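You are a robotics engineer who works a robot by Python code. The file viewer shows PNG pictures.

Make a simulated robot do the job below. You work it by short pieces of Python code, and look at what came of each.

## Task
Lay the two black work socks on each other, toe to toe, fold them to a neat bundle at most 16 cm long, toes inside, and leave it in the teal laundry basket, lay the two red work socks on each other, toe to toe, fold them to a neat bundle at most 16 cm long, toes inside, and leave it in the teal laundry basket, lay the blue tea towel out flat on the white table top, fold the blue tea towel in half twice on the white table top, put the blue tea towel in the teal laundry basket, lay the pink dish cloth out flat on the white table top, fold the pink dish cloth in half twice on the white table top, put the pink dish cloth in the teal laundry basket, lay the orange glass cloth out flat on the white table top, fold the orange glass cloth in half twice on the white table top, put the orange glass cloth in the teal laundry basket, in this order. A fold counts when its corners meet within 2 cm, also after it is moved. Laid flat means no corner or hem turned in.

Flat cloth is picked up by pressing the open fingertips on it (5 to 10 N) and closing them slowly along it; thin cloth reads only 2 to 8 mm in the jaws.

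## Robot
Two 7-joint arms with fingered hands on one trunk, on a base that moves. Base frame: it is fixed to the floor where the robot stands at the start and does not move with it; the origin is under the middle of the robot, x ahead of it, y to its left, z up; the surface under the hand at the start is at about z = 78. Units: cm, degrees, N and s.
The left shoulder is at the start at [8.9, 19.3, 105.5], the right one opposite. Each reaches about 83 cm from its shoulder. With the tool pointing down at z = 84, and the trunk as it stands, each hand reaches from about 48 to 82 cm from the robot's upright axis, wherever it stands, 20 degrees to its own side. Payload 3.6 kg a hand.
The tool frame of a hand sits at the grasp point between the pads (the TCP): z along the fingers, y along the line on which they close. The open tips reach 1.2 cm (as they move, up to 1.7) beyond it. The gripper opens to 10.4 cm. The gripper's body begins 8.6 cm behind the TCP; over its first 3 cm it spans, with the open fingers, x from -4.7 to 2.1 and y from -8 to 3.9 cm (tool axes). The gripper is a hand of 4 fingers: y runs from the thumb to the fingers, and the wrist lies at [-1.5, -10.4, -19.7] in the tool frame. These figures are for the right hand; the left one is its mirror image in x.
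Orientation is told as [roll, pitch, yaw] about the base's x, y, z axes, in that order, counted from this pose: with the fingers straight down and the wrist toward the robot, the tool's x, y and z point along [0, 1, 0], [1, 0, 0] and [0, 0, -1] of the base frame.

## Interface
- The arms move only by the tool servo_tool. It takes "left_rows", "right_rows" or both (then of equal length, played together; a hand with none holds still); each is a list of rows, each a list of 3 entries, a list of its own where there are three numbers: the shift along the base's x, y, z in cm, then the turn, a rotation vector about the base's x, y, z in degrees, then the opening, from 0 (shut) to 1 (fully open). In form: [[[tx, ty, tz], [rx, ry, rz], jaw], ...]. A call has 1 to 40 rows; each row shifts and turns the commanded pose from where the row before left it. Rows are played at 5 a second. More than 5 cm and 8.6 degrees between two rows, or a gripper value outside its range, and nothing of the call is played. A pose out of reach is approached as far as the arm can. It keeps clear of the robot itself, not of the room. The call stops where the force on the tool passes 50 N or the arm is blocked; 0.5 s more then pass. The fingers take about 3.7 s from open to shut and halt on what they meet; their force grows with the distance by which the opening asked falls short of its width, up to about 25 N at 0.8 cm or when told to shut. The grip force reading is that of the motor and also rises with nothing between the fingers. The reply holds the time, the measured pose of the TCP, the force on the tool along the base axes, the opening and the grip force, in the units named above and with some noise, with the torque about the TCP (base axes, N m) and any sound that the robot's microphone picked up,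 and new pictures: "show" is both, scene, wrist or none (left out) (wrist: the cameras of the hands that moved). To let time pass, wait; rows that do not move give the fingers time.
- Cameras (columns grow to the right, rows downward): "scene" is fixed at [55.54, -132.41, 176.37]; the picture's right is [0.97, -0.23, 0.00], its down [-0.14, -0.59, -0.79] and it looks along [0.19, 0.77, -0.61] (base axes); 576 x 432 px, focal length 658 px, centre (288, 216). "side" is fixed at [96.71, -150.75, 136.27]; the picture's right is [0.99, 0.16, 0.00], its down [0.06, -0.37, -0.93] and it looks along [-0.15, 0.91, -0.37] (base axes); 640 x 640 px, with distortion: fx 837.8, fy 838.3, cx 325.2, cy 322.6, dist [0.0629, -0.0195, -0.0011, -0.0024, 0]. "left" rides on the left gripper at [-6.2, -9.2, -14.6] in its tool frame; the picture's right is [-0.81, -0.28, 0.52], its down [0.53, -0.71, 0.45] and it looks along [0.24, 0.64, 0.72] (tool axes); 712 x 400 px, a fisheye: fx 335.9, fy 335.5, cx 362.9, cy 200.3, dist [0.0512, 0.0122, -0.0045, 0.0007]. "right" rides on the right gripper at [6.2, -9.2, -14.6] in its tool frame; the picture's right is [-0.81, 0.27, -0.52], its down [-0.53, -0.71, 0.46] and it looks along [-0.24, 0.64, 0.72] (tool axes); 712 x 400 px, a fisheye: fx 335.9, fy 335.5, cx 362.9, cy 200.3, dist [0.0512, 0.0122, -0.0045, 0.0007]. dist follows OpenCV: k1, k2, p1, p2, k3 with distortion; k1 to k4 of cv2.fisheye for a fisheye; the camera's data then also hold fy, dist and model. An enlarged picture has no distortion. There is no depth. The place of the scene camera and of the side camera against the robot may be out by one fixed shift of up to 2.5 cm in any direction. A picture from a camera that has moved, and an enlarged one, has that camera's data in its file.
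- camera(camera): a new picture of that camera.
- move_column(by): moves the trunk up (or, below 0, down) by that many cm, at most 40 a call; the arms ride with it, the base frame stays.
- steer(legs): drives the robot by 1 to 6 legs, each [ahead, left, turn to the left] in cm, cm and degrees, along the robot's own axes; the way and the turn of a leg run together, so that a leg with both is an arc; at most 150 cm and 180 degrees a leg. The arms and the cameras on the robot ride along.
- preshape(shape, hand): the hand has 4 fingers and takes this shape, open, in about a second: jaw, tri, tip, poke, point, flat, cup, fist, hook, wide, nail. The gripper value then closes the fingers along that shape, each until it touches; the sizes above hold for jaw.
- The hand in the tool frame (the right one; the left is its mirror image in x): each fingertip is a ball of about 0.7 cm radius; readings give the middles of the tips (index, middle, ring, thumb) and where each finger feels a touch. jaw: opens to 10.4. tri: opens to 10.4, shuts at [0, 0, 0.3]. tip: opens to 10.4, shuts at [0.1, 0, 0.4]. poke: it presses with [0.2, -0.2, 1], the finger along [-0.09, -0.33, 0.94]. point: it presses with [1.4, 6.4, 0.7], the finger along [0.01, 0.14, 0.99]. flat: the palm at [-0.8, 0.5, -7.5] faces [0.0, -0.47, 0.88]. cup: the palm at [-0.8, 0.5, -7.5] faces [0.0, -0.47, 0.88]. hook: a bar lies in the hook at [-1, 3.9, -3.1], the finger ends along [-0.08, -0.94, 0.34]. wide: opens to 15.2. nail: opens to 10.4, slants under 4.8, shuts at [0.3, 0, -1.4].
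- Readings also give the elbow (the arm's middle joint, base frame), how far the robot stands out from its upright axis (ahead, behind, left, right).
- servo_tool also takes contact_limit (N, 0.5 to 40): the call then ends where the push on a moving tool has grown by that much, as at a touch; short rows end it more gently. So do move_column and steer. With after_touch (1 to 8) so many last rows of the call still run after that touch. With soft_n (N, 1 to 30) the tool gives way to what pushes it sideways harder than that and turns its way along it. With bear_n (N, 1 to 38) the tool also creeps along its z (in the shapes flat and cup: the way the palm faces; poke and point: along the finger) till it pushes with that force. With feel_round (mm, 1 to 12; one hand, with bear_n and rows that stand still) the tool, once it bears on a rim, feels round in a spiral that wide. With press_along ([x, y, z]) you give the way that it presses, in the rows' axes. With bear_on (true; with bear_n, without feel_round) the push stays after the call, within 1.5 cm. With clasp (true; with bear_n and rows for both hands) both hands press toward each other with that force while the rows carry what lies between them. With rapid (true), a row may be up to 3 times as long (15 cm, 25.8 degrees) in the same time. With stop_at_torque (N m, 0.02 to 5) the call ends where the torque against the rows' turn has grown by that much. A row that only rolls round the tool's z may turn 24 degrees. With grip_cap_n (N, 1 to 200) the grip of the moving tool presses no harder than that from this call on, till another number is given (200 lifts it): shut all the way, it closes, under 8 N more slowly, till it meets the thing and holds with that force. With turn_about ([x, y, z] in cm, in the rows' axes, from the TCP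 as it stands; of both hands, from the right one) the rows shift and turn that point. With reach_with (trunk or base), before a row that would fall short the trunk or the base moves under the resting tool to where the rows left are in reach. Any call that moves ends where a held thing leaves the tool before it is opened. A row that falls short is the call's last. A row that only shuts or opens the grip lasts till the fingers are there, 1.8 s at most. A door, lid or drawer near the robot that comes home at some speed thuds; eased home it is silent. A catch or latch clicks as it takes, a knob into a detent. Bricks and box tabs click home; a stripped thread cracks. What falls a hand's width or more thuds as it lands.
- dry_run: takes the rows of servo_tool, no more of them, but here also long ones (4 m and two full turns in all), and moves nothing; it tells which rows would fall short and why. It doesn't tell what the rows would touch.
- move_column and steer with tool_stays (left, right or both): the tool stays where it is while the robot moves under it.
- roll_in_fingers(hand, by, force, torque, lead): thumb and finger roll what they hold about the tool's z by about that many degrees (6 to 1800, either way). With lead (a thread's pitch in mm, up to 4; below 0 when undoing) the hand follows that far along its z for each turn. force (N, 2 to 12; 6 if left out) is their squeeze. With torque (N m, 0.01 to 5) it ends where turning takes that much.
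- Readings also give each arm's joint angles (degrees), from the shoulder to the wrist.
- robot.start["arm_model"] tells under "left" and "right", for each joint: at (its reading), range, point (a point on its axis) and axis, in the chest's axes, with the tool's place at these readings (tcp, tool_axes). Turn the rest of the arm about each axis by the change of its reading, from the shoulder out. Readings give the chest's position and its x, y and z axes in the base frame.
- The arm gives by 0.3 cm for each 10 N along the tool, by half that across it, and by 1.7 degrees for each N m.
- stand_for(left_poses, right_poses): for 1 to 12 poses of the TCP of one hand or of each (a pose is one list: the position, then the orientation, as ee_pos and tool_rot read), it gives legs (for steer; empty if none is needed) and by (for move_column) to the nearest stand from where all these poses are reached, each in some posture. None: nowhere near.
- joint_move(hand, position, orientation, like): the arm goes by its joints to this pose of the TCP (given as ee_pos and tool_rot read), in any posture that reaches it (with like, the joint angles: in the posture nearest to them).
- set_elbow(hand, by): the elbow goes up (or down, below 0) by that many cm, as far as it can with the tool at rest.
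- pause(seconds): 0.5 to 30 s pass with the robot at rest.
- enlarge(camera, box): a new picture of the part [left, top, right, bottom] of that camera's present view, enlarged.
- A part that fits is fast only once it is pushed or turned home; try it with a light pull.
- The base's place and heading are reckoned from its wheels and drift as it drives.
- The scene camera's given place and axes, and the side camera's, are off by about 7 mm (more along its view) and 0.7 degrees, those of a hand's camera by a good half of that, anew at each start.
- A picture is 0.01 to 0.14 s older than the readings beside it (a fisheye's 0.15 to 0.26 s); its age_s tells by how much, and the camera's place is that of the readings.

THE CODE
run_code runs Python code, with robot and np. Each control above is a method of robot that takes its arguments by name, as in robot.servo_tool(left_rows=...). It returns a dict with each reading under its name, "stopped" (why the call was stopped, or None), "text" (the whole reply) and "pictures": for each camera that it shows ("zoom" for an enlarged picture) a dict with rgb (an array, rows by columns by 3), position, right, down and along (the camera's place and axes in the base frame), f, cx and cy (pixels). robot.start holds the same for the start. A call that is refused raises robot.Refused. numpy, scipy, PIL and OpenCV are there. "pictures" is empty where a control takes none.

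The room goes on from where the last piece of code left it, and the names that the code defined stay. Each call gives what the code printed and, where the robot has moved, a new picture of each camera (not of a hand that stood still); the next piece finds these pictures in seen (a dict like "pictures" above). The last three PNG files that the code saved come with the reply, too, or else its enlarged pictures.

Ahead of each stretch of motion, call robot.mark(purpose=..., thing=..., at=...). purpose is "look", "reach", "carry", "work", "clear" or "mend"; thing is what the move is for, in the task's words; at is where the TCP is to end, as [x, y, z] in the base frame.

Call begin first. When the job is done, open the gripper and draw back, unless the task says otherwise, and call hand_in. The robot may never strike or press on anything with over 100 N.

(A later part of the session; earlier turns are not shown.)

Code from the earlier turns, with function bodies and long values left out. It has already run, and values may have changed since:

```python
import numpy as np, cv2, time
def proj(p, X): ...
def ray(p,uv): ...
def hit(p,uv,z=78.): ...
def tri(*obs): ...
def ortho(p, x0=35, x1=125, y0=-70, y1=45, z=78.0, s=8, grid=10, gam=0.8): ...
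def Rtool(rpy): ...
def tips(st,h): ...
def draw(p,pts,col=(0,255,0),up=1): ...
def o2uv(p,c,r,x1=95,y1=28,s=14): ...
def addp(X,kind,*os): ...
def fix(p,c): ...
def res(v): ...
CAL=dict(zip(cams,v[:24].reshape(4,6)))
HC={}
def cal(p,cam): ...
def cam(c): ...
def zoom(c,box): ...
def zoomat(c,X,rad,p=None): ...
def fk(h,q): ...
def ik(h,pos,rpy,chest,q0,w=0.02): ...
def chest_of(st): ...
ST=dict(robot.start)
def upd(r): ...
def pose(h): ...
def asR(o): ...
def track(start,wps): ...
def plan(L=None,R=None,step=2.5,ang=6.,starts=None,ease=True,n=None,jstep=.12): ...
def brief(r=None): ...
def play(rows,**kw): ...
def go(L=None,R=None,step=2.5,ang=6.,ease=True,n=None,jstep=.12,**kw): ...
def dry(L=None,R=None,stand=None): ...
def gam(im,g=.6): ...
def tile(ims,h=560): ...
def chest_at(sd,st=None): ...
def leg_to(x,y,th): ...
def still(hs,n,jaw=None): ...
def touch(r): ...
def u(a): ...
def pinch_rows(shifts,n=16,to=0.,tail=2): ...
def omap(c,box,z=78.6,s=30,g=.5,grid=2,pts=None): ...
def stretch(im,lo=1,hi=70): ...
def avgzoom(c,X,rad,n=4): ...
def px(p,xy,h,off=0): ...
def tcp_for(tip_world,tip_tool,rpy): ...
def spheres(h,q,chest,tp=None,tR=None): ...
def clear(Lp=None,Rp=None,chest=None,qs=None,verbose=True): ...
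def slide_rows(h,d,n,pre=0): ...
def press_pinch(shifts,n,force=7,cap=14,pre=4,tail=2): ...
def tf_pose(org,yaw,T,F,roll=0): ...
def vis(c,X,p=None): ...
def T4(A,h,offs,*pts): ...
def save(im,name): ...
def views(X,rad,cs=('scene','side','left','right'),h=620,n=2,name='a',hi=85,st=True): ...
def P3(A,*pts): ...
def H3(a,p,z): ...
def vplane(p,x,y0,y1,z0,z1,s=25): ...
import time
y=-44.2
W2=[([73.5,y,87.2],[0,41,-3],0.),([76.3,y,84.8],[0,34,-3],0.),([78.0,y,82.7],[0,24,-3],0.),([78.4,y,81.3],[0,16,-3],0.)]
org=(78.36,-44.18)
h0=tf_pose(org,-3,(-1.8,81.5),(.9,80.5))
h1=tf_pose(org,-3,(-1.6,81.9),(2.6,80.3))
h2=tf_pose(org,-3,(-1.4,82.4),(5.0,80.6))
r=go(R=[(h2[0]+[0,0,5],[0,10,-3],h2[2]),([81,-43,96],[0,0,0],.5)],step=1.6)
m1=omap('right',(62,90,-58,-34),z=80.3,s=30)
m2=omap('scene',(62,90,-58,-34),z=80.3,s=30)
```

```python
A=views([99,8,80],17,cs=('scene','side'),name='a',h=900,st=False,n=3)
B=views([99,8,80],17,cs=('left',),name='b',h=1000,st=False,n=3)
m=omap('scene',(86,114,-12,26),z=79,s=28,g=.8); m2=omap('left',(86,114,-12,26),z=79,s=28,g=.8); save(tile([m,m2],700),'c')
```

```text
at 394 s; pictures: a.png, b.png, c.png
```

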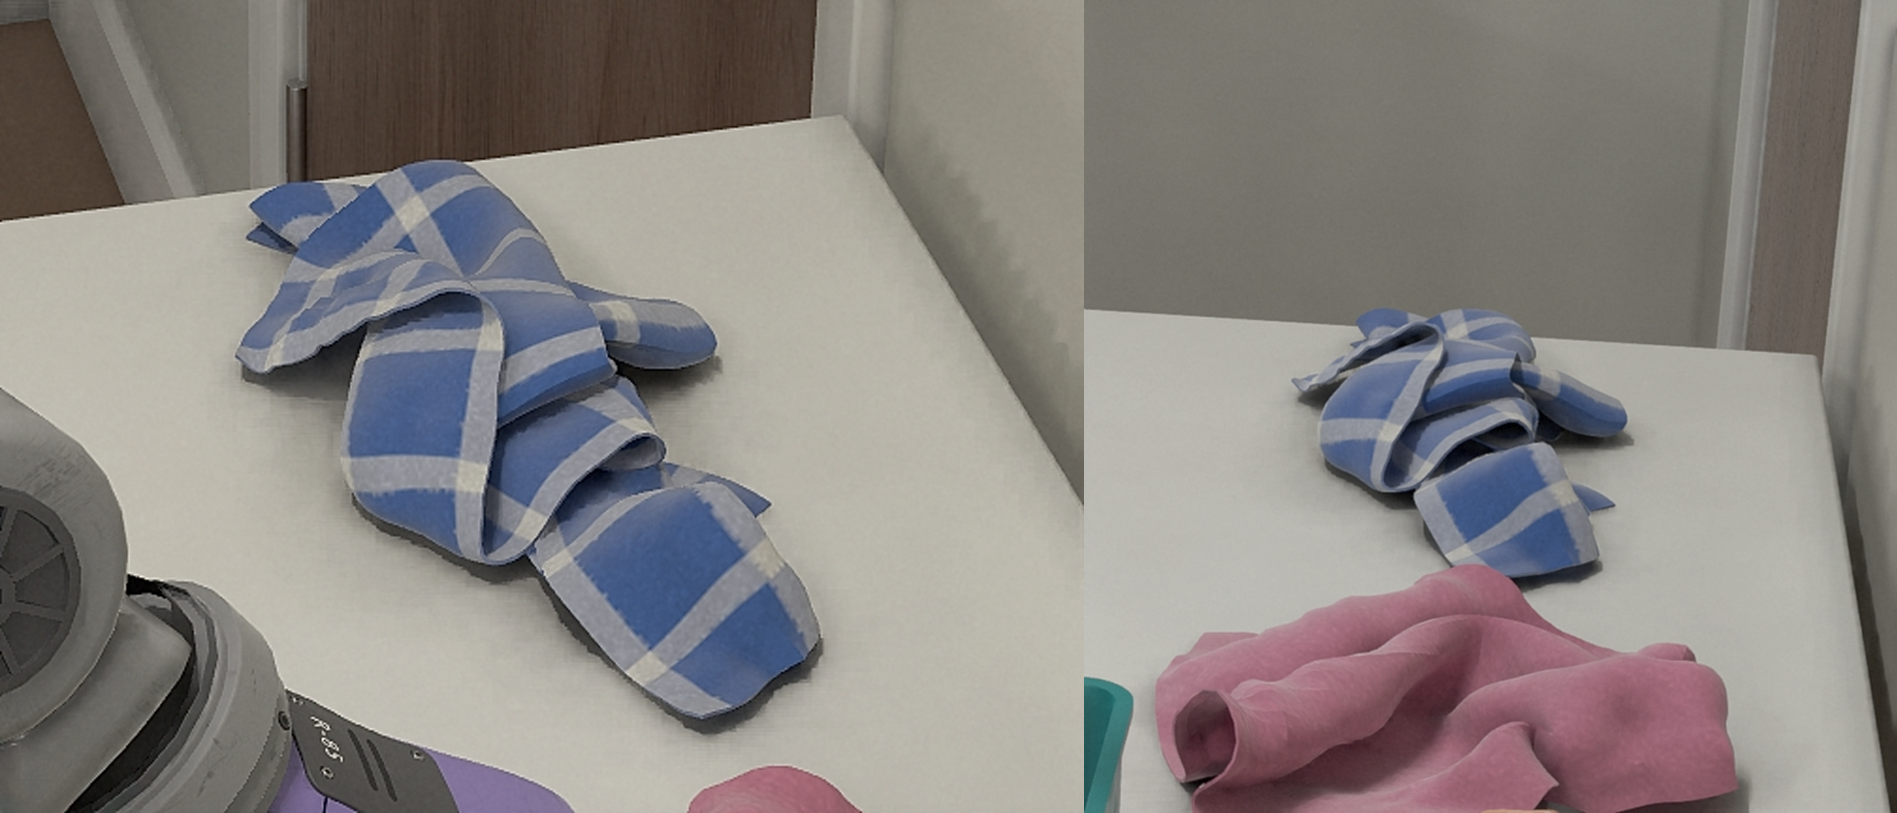

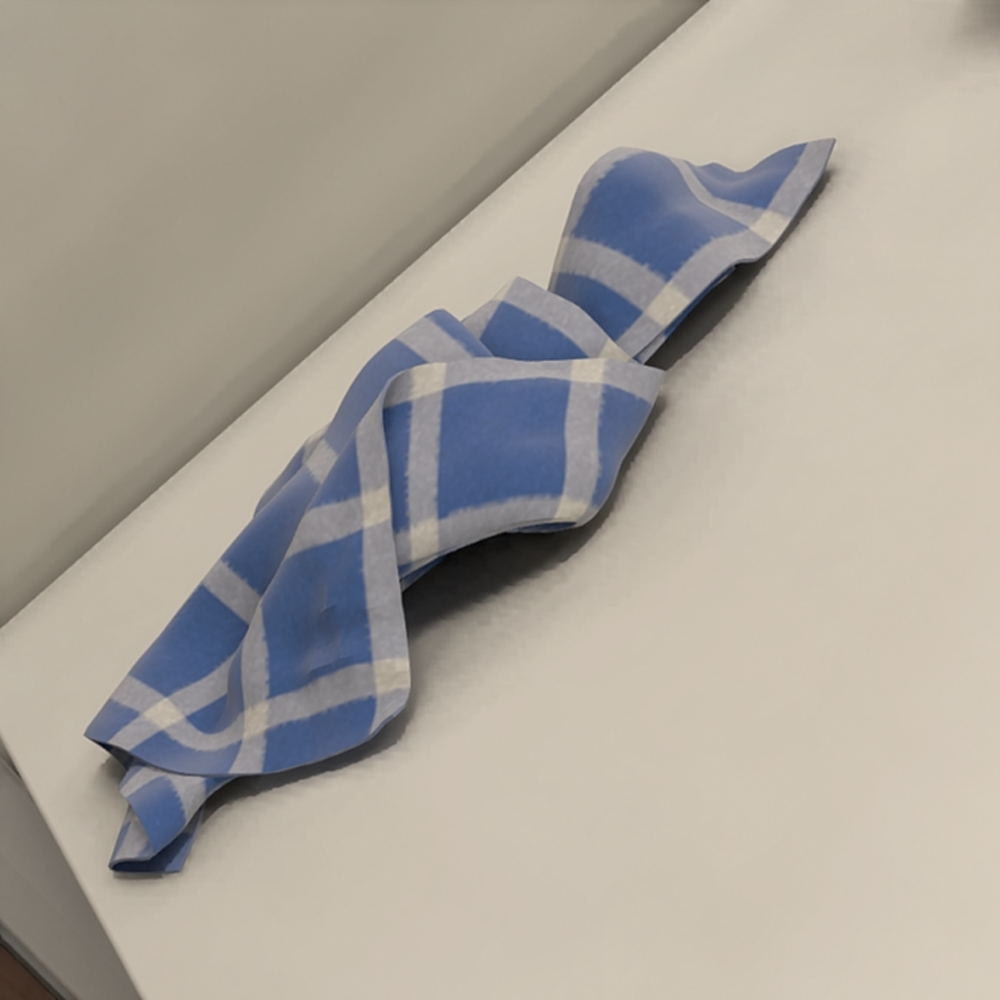

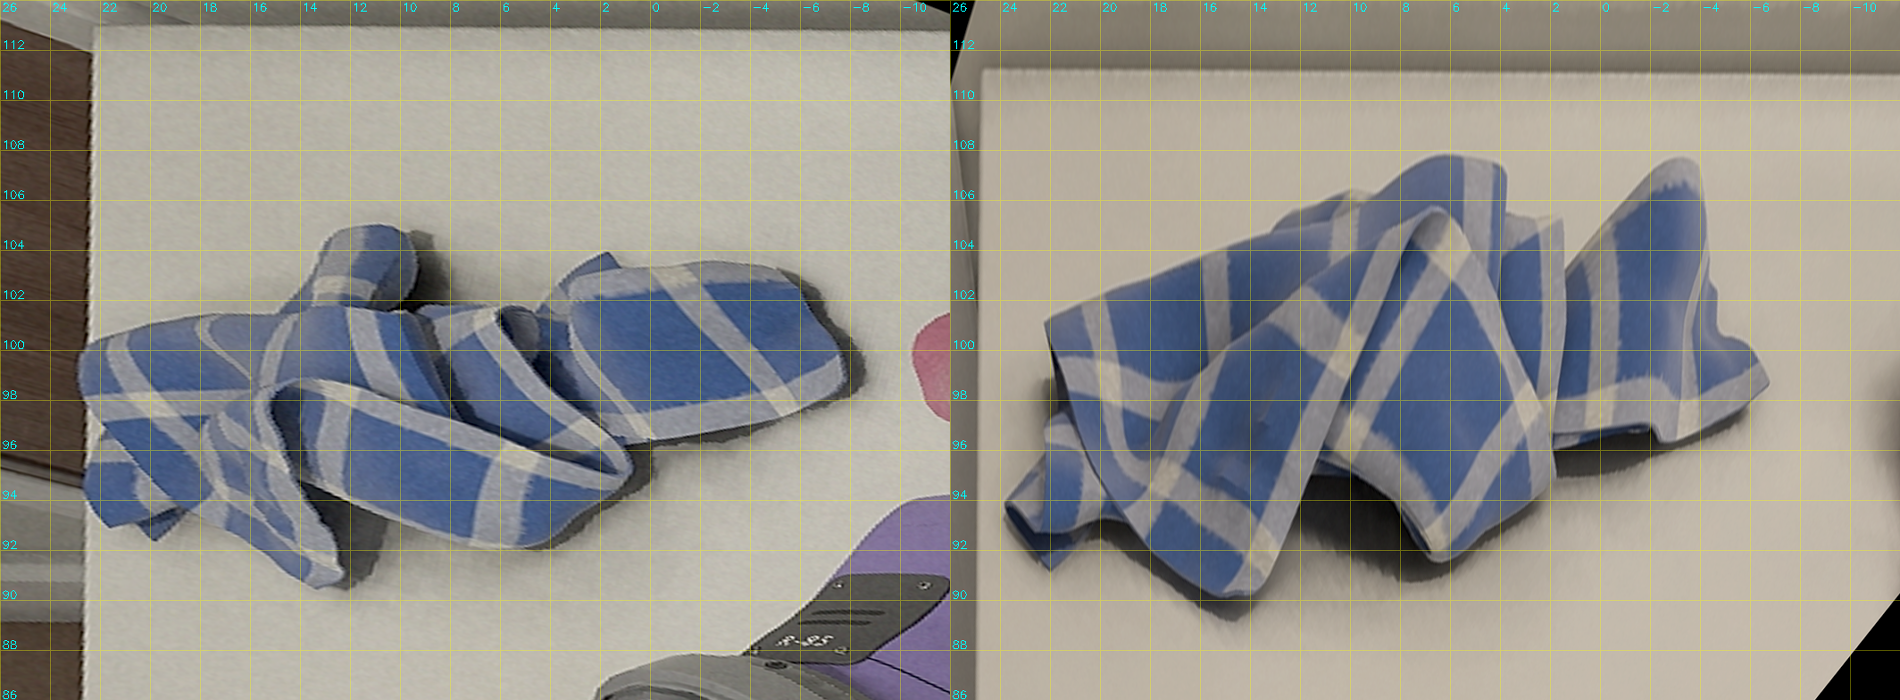

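```python
t0=time.time()
def ok(h,ws,stand=None):
    t=dry(ws if h=='left' else None, ws if h=='right' else None,stand=stand); return t.startswith('every'),t
for yy,yaw in ((19,-15),(7,-30)):
  for p in (-50,-35,-20,0,15,30,45):
    s=''
    for x in range(32,92,4):
        o,t=ok('left',[([60,19,92],[0,0,-10]),([60,yy,82],[0,p,yaw]),([x,yy,80],[0,p,yaw])],stand=(0,0,0))
        s+=('%3d'%x if o else '  .')
    print(yy,yaw,'p%4d'%p,s)
print(time.time()-t0); print(t)
```

```text
19 -15 p -50   .  . 40 44 48 52 56 60 64 68 72 76 80 84  .
19 -15 p -35   .  .  .  . 48 52 56 60 64 68 72 76 80 84  .
19 -15 p -20   .  .  .  . 48 52 56 60 64 68 72 76 80  .  .
19 -15 p   0   .  .  . 44 48 52 56 60 64 68 72 76  .  .  .
19 -15 p  15   .  . 40 44 48 52 56 60 64 68 72  .  .  .  .
19 -15 p  30  32 36 40 44 48 52 56 60 64 68  .  .  .  .  .
19 -15 p  45  32 36 40 44 48 52 56 60  .  .  .  .  .  .  .
7 -30 p -50   .  . 40 44 48 52 56 60 64 68 72 76 80 84  .
7 -30 p -35   .  .  . 44 48 52 56 60 64 68 72 76 80 84  .
7 -30 p -20   .  .  .  . 48 52 56 60 64 68 72 76 80  .  .
7 -30 p   0   .  . 40 44 48 52 56 60 64 68 72 76  .  .  .
7 -30 p  15   . 36 40 44 48 52 56 60 64 68 72  .  .  .  .
7 -30 p  30  32 36 40 44 48 52 56 60 64  .  .  .  .  .  .
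7 -30 p  45  32 36 40 44 48 52 56 60  .  .  .  .  .  .  .
20.459035634994507
left hand would fall short: row 3 (row 3: the arm is stretched; short by 26.9 cm and 0.0 degrees; no clear posture reaches the last pose from here; it does with the base 30.0 cm ahead and 0.0 to the left and the trunk moved by -15.0; with reach_with the robot looks for a place from which the rows are in reach)
left fingertips at the last pose, as now bent (base frame): [[99.4, 20.5, 77.7], [99.9, 22.2, 77.7], [100.6, 23.7, 78.0], [95.8, 22.2, 81.8]]
at 394 s; pictures: scene, side
```

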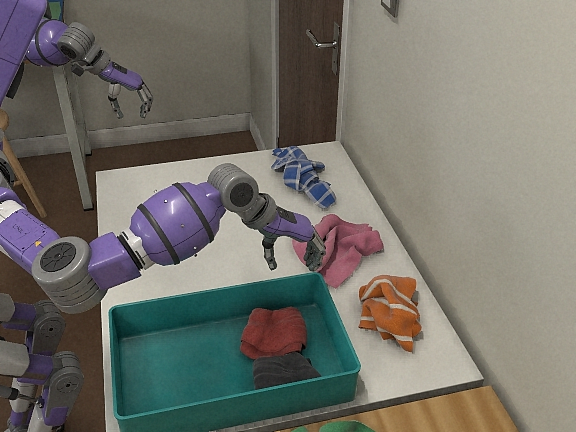

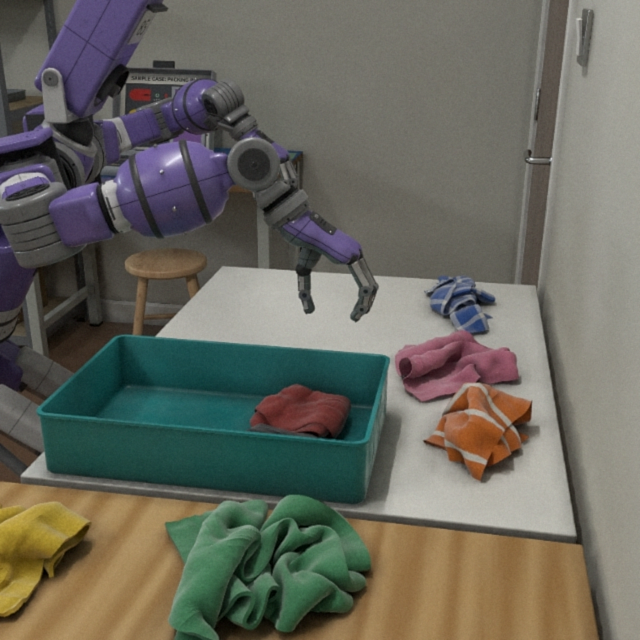

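```python
A=views([92,14,80],6,cs=('scene','side','left'),name='a',h=620,st=True,n=3,hi=90)
B=views([98,-4,80],6,cs=('scene','side','left'),name='b',h=620,st=True,n=3,hi=90)
```

```text
at 394 s; pictures: a.png, b.png
```

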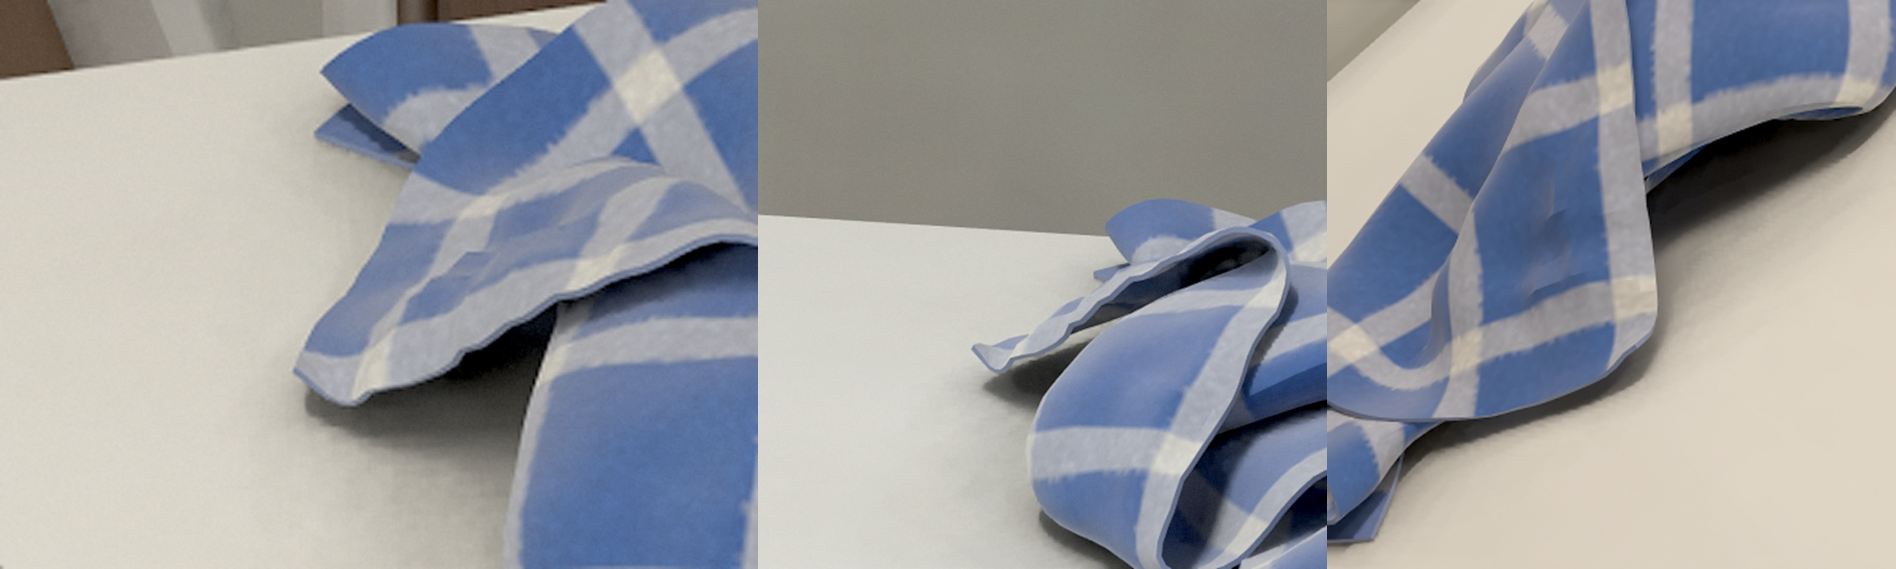

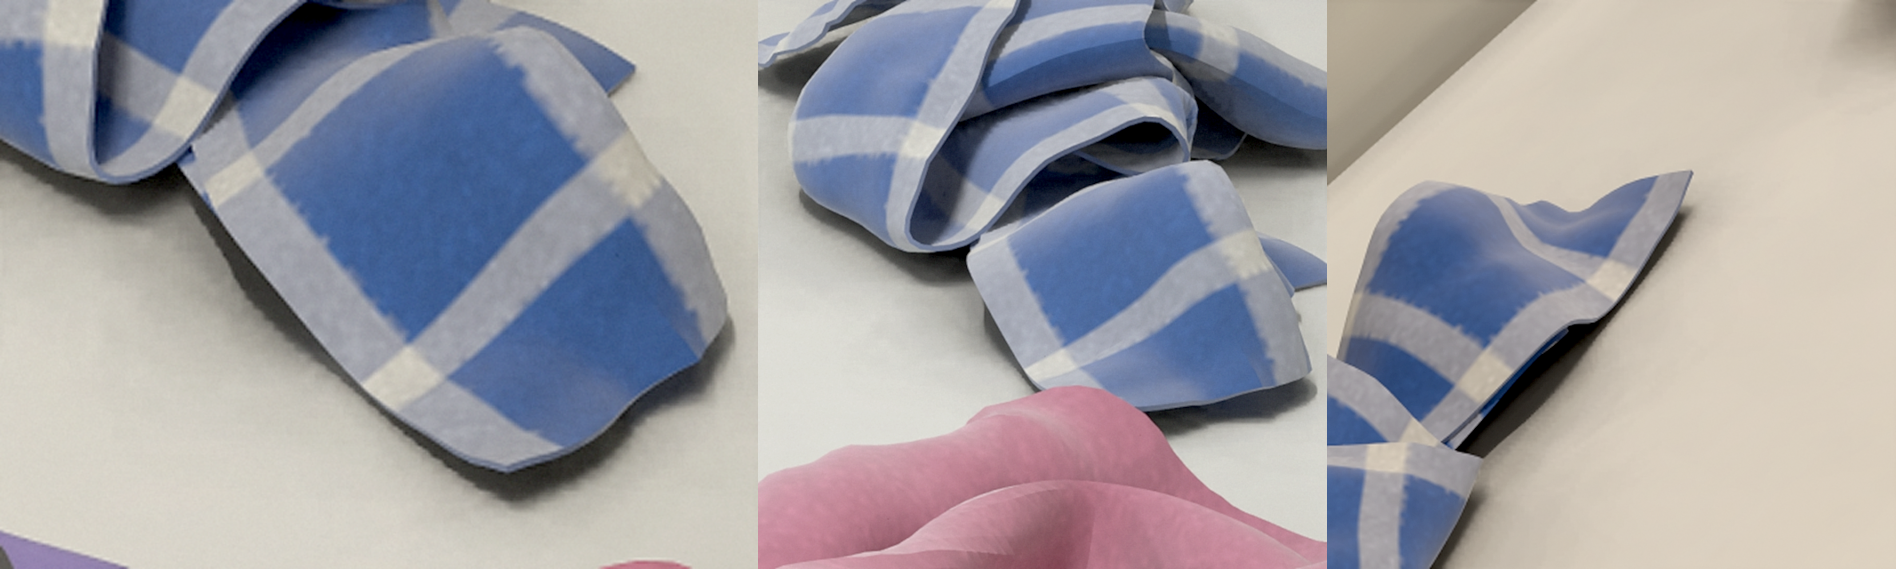

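```python
print(CAL); print(HC)
ims=[]
for c in ('scene','side'):
    for h in ('left','right'):
        T=tips(ST,h); z=avgzoom(c,T.mean(0),6,2); im=gam(z['rgb'],.7).copy(); uv=proj(z,T)
        rr=z['f']*.7/np.linalg.norm(T[0]-np.array(z['position']))
        for q in uv: cv2.circle(im,(int(q[0]),int(q[1])),int(rr),(0,255,0),1)
        ims.append(im)
save(tile(ims,420),'a')
```

```text
{'scene': array([ 0.72747294, -0.38467288,  1.70175334, -0.02361316, -0.22184434,
       -1.25718865]), 'side': array([ 0.94688134, -0.29672309,  1.03690972,  0.14224316, -0.08277943,
        0.11552592]), 'left': array([ 0.16332817, -0.13024381, -0.18456226, -0.19266757,  0.22681624,
       -0.07247166]), 'right': array([ 0.01577004,  0.21556748, -0.16492521,  0.2531983 ,  0.37797766,
        0.06330751])}
{'left': (array([ 0.15584526, -0.10163206,  0.2075908 ]), array([-0.09334778,  0.29123887, -0.01680098])), 'right': (array([-0.25565257, -0.05216753,  0.07639089]), array([-0.20205406, -0.41171519,  0.02468567]))}
at 394 s; pictures: a.png
```

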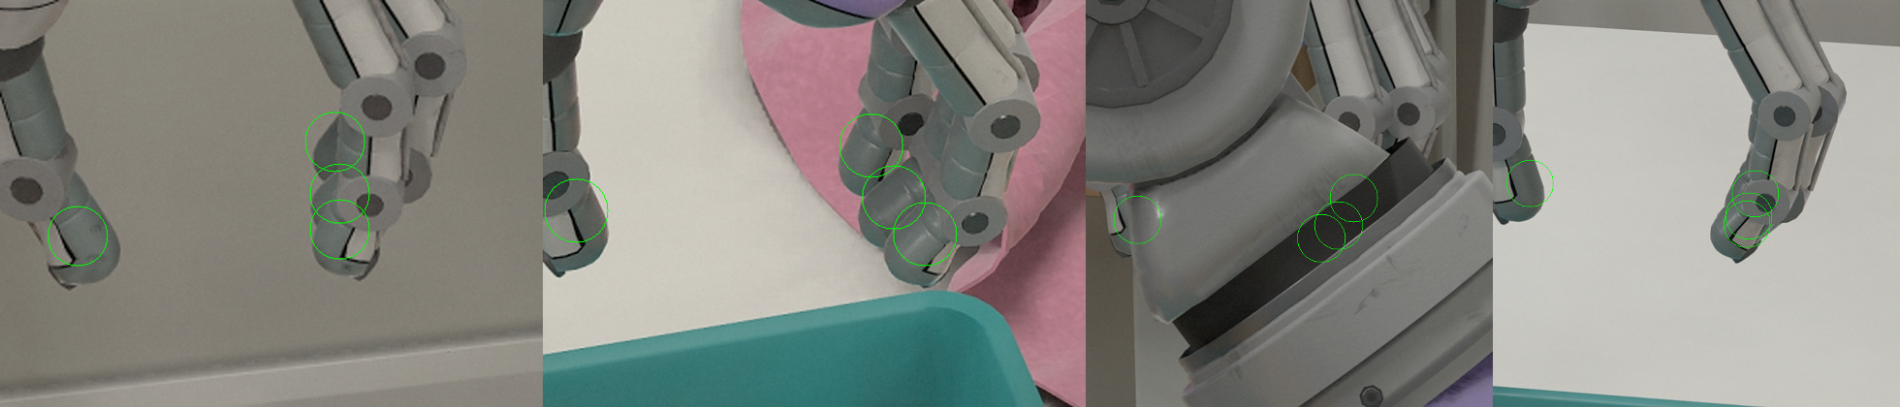

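```python
DRIFT=np.array([0.05,.65,.1])
_cal0=cal
def cal(p,cam):
    q=_cal0(p,cam)
    if cam in('scene','side'): q=dict(q); q['position']=np.array(q['position'])+DRIFT
    return q
for a in A[:2]+B[:2]: a['position']=np.array(a['position'])+DRIFT
print('A tip',P3(A,(295,368),(973,347),(1608,372)))
print('A low',P3(A,(352,405),(1000,371),(1652,322)))
print('A cross2',P3(A,(590,270),None,(1613,82)))
print('A cross1',P3(A,(375,375),None,(1636,297)))
print('A inner cross',P3(A,(478,210),None,(1463,345)))
print('B tip',P3(B,(510,470),None,(1690,172)))
print('B cross1',P3(B,(400,380),(1048,365),(1612,278)))
print('B cross2',P3(B,(235,175),None,(1487,372)))
print('B inner',P3(B,(637,175),(1242,255),None))
print('B edge',P3(B,(700,360),(1308,372),(1535,203)))
```

```text
A tip (array([90.71, 15.02, 78.58]), [0.1, 0.06, 0.08])
A low (array([91.28, 13.53, 78.62]), [0.03, 0.03, 0.05])
A cross2 (array([94.38, 10.95, 82.26]), [0.03, 0.03])
A cross1 (array([91.63, 13.48, 79.17]), [0.01, 0.01])
A inner cross (array([94.29, 17.33, 79.46]), [0.1, 0.1])
B tip (array([99.01, -6.89, 78.85]), [0.02, 0.02])
B cross1 (array([98.25, -3.92, 78.5 ]), [0.07, 0.06, 0.06])
B cross2 (array([96.74,  0.27, 79.69]), [0.08, 0.08])
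B inner (array([102.25,  -2.72,  80.82]), [0.03, 0.03])
B edge (array([103.19,  -4.68,  78.76]), [0.46, 0.57, 0.16])
at 394 s; pictures: none, as the robot has not moved
```

```python
PA=([93.8,14.2,80.6],[0,-40,20]); PB=([100.3,-4.1,79.3],[0,0,55])
print(robot.stand_for(left_poses=[PA[0]+PA[1]],right_poses=[PB[0]+PB[1]])['text'])
for S in ((24,-4,14),(26,-3,14),(26,0,5),(28,-3,10),(28,-2,20),(30,-3,10)):
    for yb in (35,45,55):
        t=dry([([80,14,92],[0,-30,10]),([86,11,82],PA[1]),PA],[([88,-20,94],[0,0,20]),([99,-6,86],[0,0,yb]),(PB[0],[0,0,yb])],stand=S)
        print(S,yb,t[:110].replace('\n',' '))
```

```text
legs: [[22.5, -7.5, 0.0]]
by: 0.0
(24, -4, 14) 35 every row is in reach left fingertips at the last pose, as now bent (base frame): [[86.6, 11.9, 82.1], [86.0, 
(24, -4, 14) 45 every row is in reach left fingertips at the last pose, as now bent (base frame): [[86.6, 11.9, 82.1], [86.0, 
(24, -4, 14) 55 every row is in reach left fingertips at the last pose, as now bent (base frame): [[86.6, 11.9, 82.1], [86.0, 
(26, -3, 14) 35 every row is in reach left fingertips at the last pose, as now bent (base frame): [[84.6, 10.9, 82.1], [84.0, 
(26, -3, 14) 45 every row is in reach left fingertips at the last pose, as now bent (base frame): [[84.6, 10.9, 82.1], [84.0, 
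(26, -3, 14) 55 every row is in reach left fingertips at the last pose, as now bent (base frame): [[84.6, 10.9, 82.1], [84.0, 
(26, 0, 5) 35 every row is in reach left fingertips at the last pose, as now bent (base frame): [[81.4, 18.7, 82.1], [80.6, 
(26, 0, 5) 45 every row is in reach left fingertips at the last pose, as now bent (base frame): [[81.4, 18.7, 82.1], [80.6, 
(26, 0, 5) 55 every row is in reach left fingertips at the last pose, as now bent (base frame): [[81.4, 18.7, 82.1], [80.6, 
(28, -3, 10) 35 every row is in reach left fingertips at the last pose, as now bent (base frame): [[81.2, 15.6, 82.1], [80.5, 
(28, -3, 10) 45 every row is in reach left fingertips at the last pose, as now bent (base frame): [[81.2, 15.6, 82.1], [80.5, 
(28, -3, 10) 55 every row is in reach left fingertips at the last pose, as now bent (base frame): [[81.2, 15.6, 82.1], [80.5, 
(28, -2, 20) 35 every row is in reach left fingertips at the last pose, as now bent (base frame): [[84.0, 2.6, 82.1], [83.5, 4
(28, -2, 20) 45 every row is in reach left fingertips at the last pose, as now bent (base frame): [[84.0, 2.6, 82.1], [83.5, 4
(28, -2, 20) 55 every row is in reach left fingertips at the last pose, as now bent (base frame): [[84.0, 2.6, 82.1], [83.5, 4
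(30, -3, 10) 35 every row is in reach left fingertips at the last pose, as now bent (base frame): [[79.2, 15.4, 82.1], [78.5, 
(30, -3, 10) 45 every row is in reach left fingertips at the last pose, as now bent (base frame): [[79.2, 15.4, 82.1], [78.5, 
(30, -3, 10) 55 every row is in reach left fingertips at the last pose, as now bent (base frame): [[79.2, 15.4, 82.1], [78.5,
at 394 s; pictures: scene, side
```

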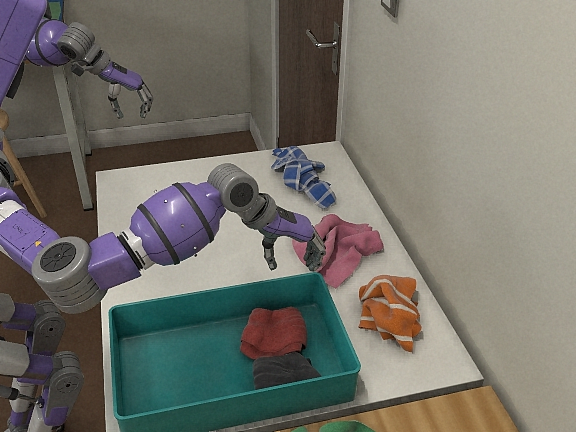

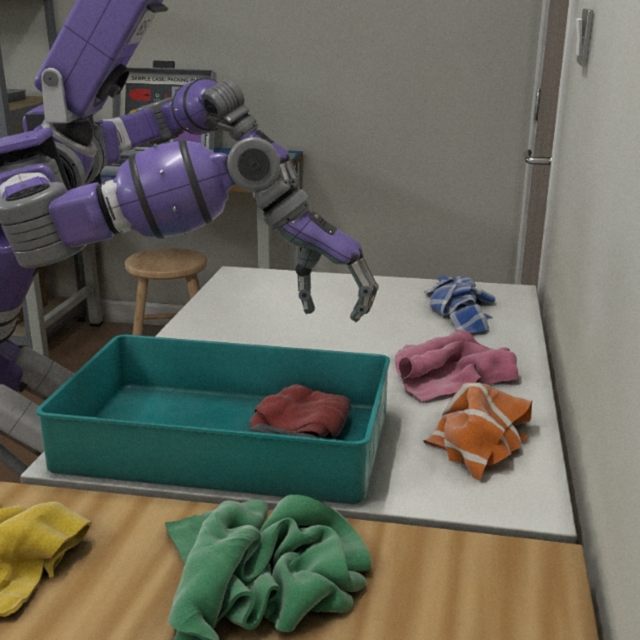

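```python
robot.mark(purpose='reach',thing='blue tea towel',at=[93.8,14.2,80.6])
lg=leg_to(25,-4,12); print(lg)
r=upd(robot.steer(legs=[lg])); brief(); print(ST['robot x, y, heading'])
Lw=[([79,14,91],[0,-28,12],.3),([87.3,11.0,84],[0,-40,20],.3)]; Rw=[([96,-20,95],[0,0,28],.35),([100,-4.6,86],[0,0,55],.33)]
print(dry(Lw,Rw)[:100]); qs=None
for a,b in zip(Lw+[PA],Rw+[PB]):
    d,Q=clear((a[0],a[1]),(b[0],b[1]),qs=qs); qs={h:Q[h][0] for h in Q}
```

```text
[11.0, 0.47, -2.3]
t=396.0 stopped=None
 L pos[67.76, 25.14, 95.04] rot[0.4, -0.2, -7.5] F[-0.2, 0.1, 0.1] w=4.12 gf=0.1 elbow[37.2, 47.0, 106.9]
 R pos[89.86, -42.91, 96.05] rot[-0.1, -0.2, -2.5] F[0.0, -0.1, 0.2] w=5.11 gf=0.1 elbow[52.0, -48.9, 107.7]
[25.2, -3.99, 11.4]
every row is in reach
left fingertips at the last pose, as now bent (base frame): [[89.8, 11.3, 85.5
gap (26.6, 'cam', 'cam') lowest (93.7, 'left', 'elbow') err 0.0 0.0
gap (14.7, 'fingers', 'fingers') lowest (86.2, 'left', 'flange') err 0.0 0.0
gap (11.0, 'cam', 'cam') lowest (82.2, 'left', 'flange') err 0.0 0.0
at 396 s; pictures: scene, right, left, side
```

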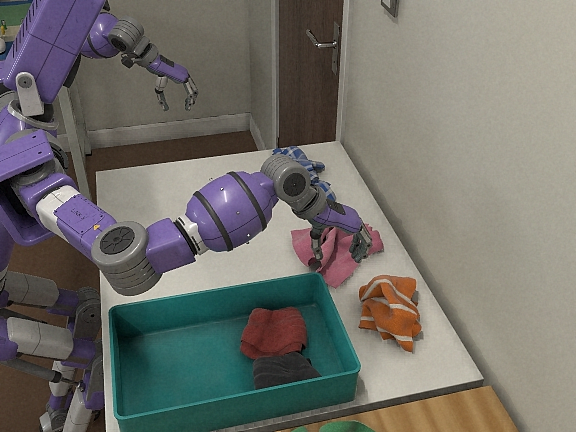

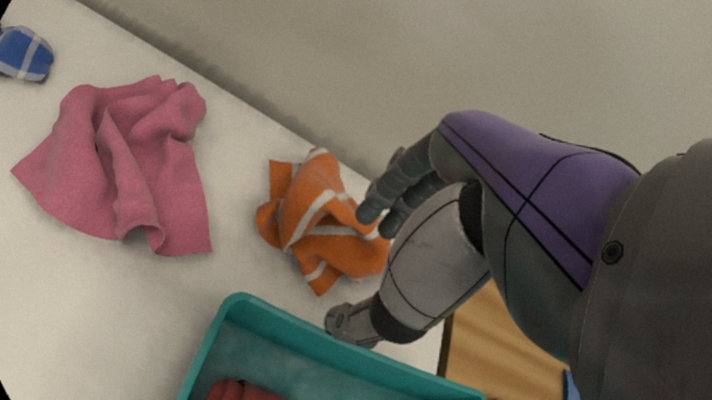

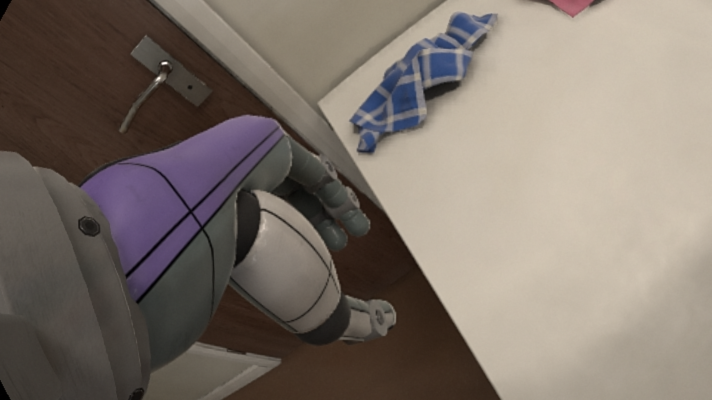

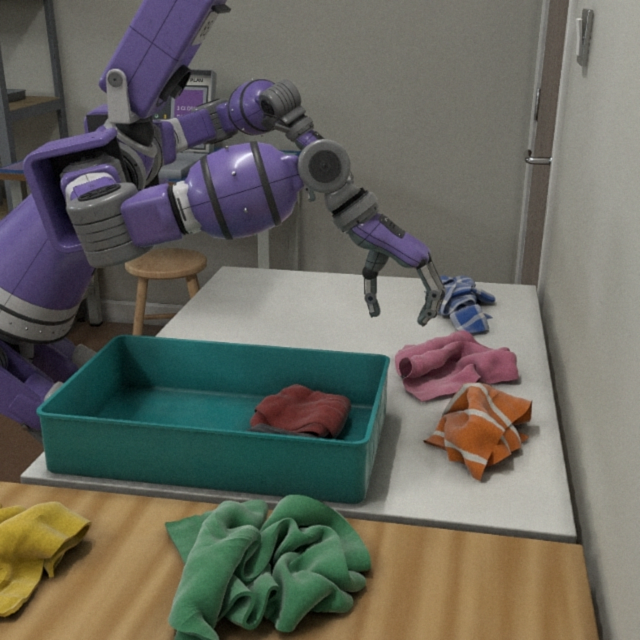

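```python
PK=views([100,-24,80],15,cs=('right',),name='b',h=900,st=False,n=2); OR=views([103,-46,80],12,cs=('right',),name='c',h=900,st=False,n=2)
save(tile([gam(PK[0]['rgb'],.8),gam(OR[0]['rgb'],.8)],800),'b')
r=go(L=Lw,R=Rw,step=2.6)
A=views([92.5,13.5,80],6,cs=('scene','side','left','right'),name='a',h=620,st=True,n=2,hi=90)
B=views([100,-4,80],6,cs=('scene','side','left','right'),name='c',h=620,st=True,n=2,hi=90)
```

```text
t=400.1 stopped=None
 L pos[87.36, 11.0, 83.96] rot[-0.2, -40.1, 20.1] F[-0.1, 0.5, -0.3] w=3.1 gf=0.1 elbow[55.9, 31.6, 96.6]
 R pos[100.0, -4.53, 85.92] rot[0.1, 0.1, 55.0] F[-0.2, -0.1, 0.3] w=3.53 gf=0.1 elbow[68.6, -25.0, 104.4]
at 400 s; pictures: scene, right, left, side, b.png, a.png, c.png
```

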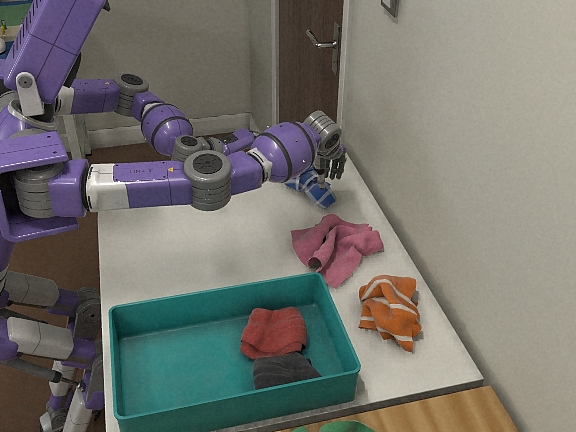

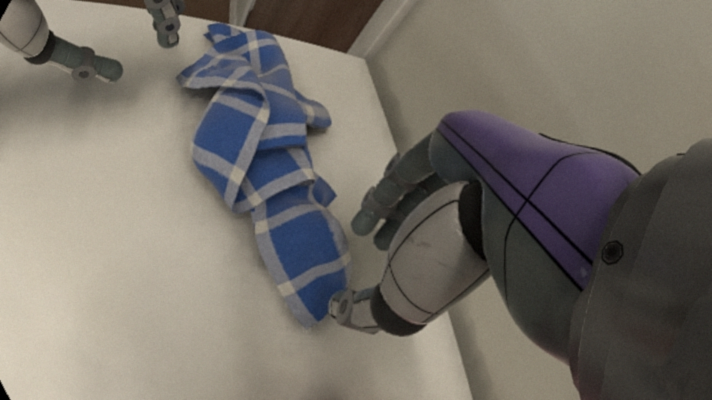

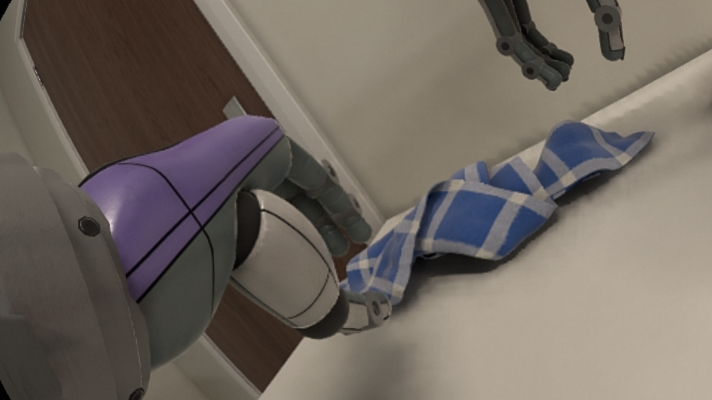

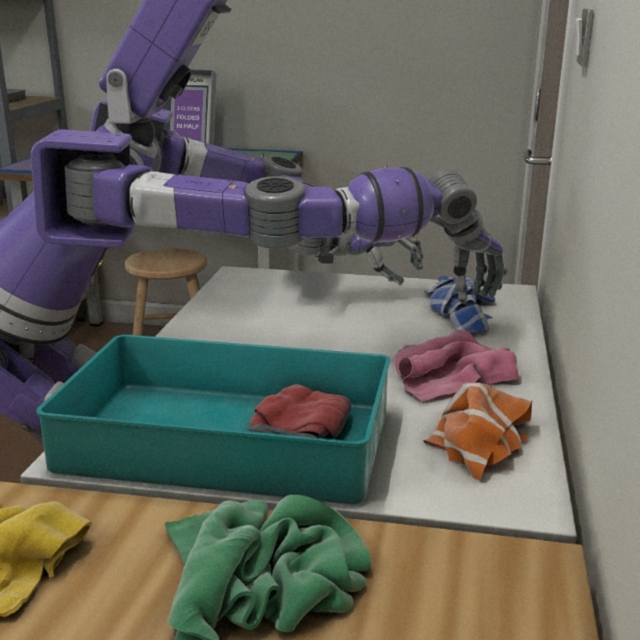

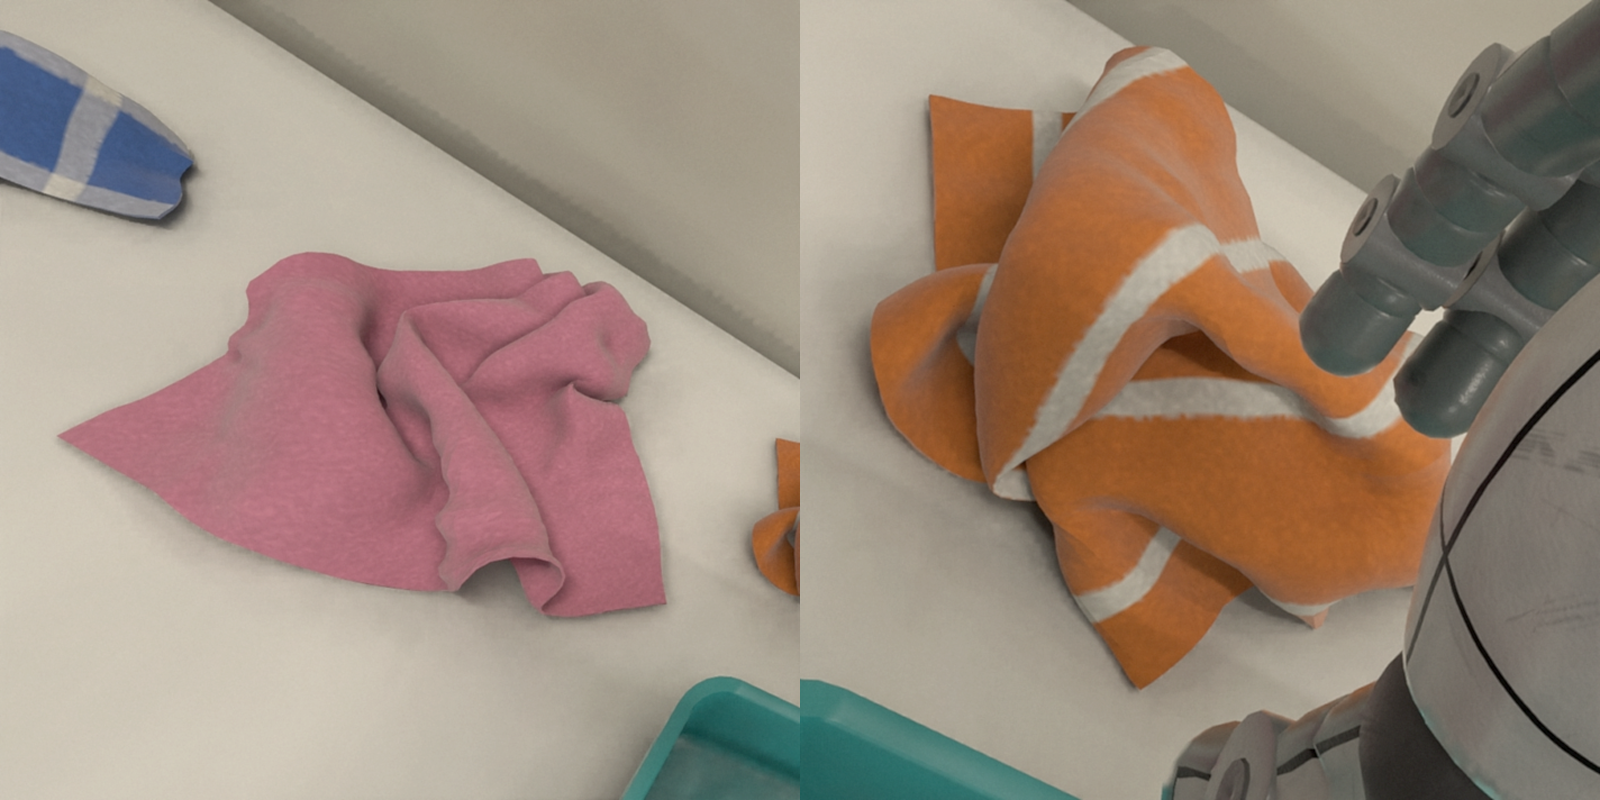

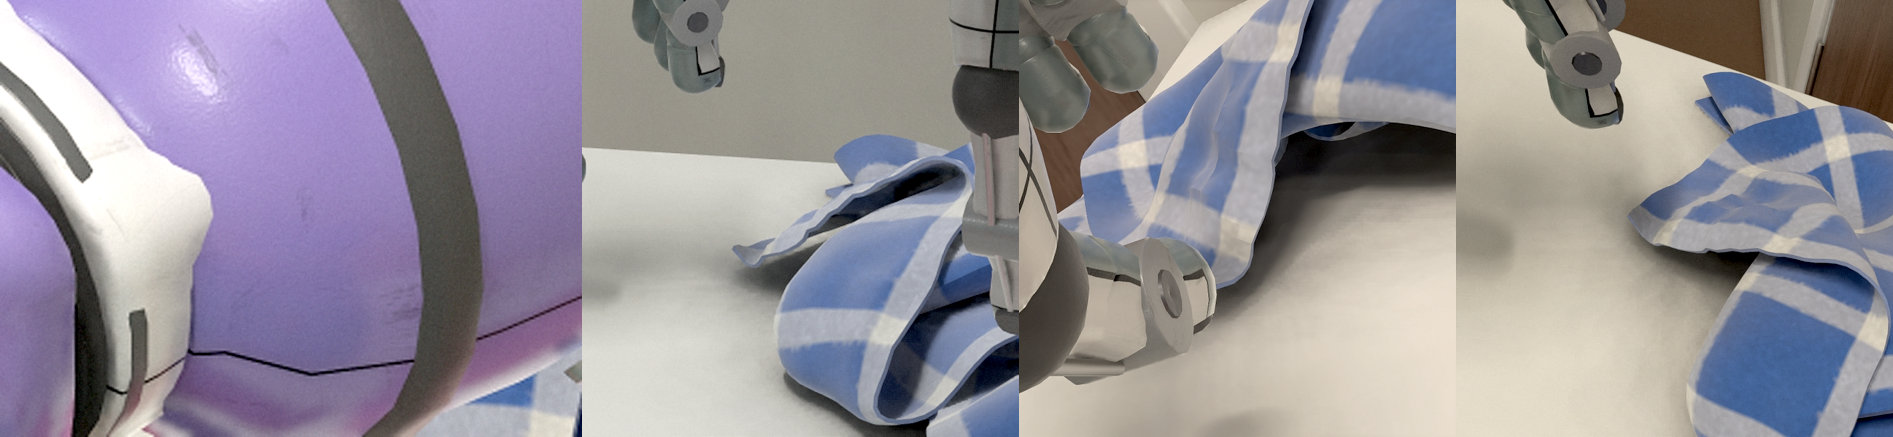

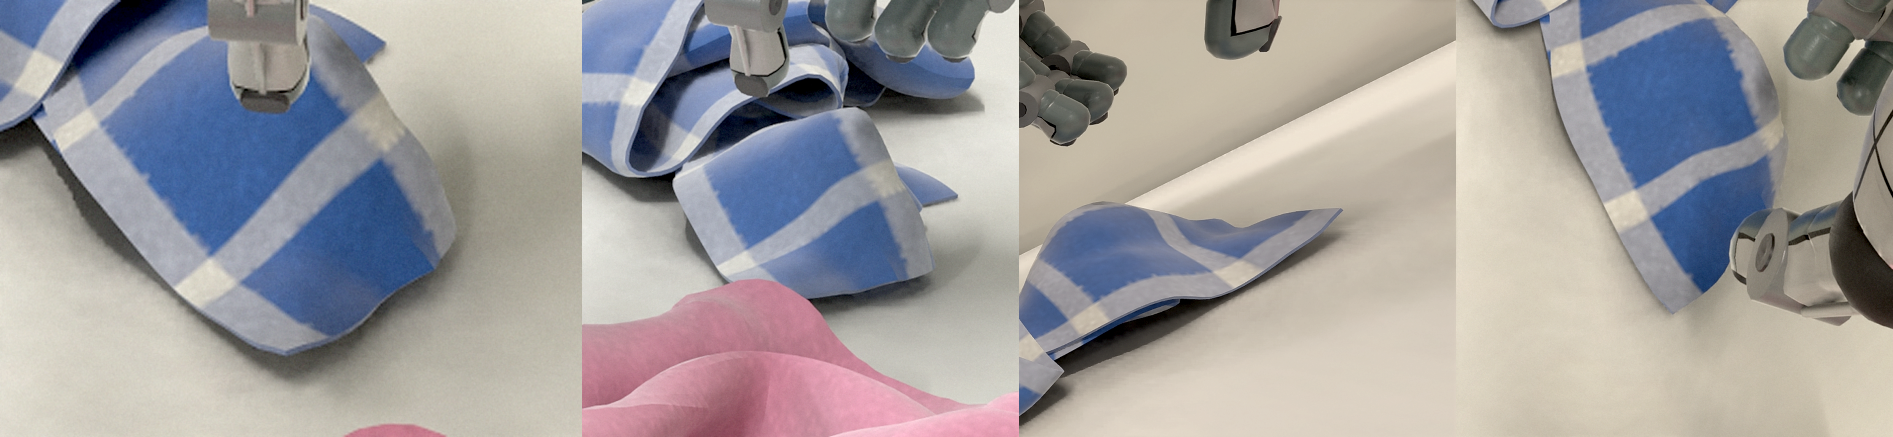

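```python
print('A cross2',P3(A,None,None,(1272,40),(1765,238)), 'A cross1',P3(A,None,None,(1240,235),(1668,232)))
print('A inner',P3(A,None,None,(1132,153),(1748,168)))
print('A tip',P3(A,None,(733,247),None,(1628,213)))
print('B tip',P3(B,None,None,(1341,209),(1673,313)),'scene',H3(B[0],(287,353),78.8))
print('B cross1',P3(B,None,None,(1237,277),(1630,210)),P3(B,(205,280),(737,270),None,None))
print('B cross2',P3(B,None,None,(1087,320),(1565,62)))
A=views([93,13,80],5,cs=('left','right'),name='a',h=900,st=True,n=2,hi=90)
```

```text
A cross2 (array([93.61, 10.55, 82.58]), [0.02, 0.02]) A cross1 (array([91.34, 12.95, 79.5 ]), [0.15, 0.15])
A inner (array([93.54, 15.61, 81.18]), [0.3, 0.3])
A tip (array([90.45, 14.38, 78.82]), [0.22, 0.22])
B tip (array([98.69, -7.05, 79.01]), [0.02, 0.02]) scene [99.03 -6.8  78.8 ]
B cross1 (array([98.13, -4.06, 78.43]), [0.05, 0.05]) (array([98.44, -3.17, 78.03]), [0.06, 0.06])
B cross2 (array([96.4 ,  0.11, 79.74]), [0.02, 0.02])
at 400 s; pictures: a.png
```

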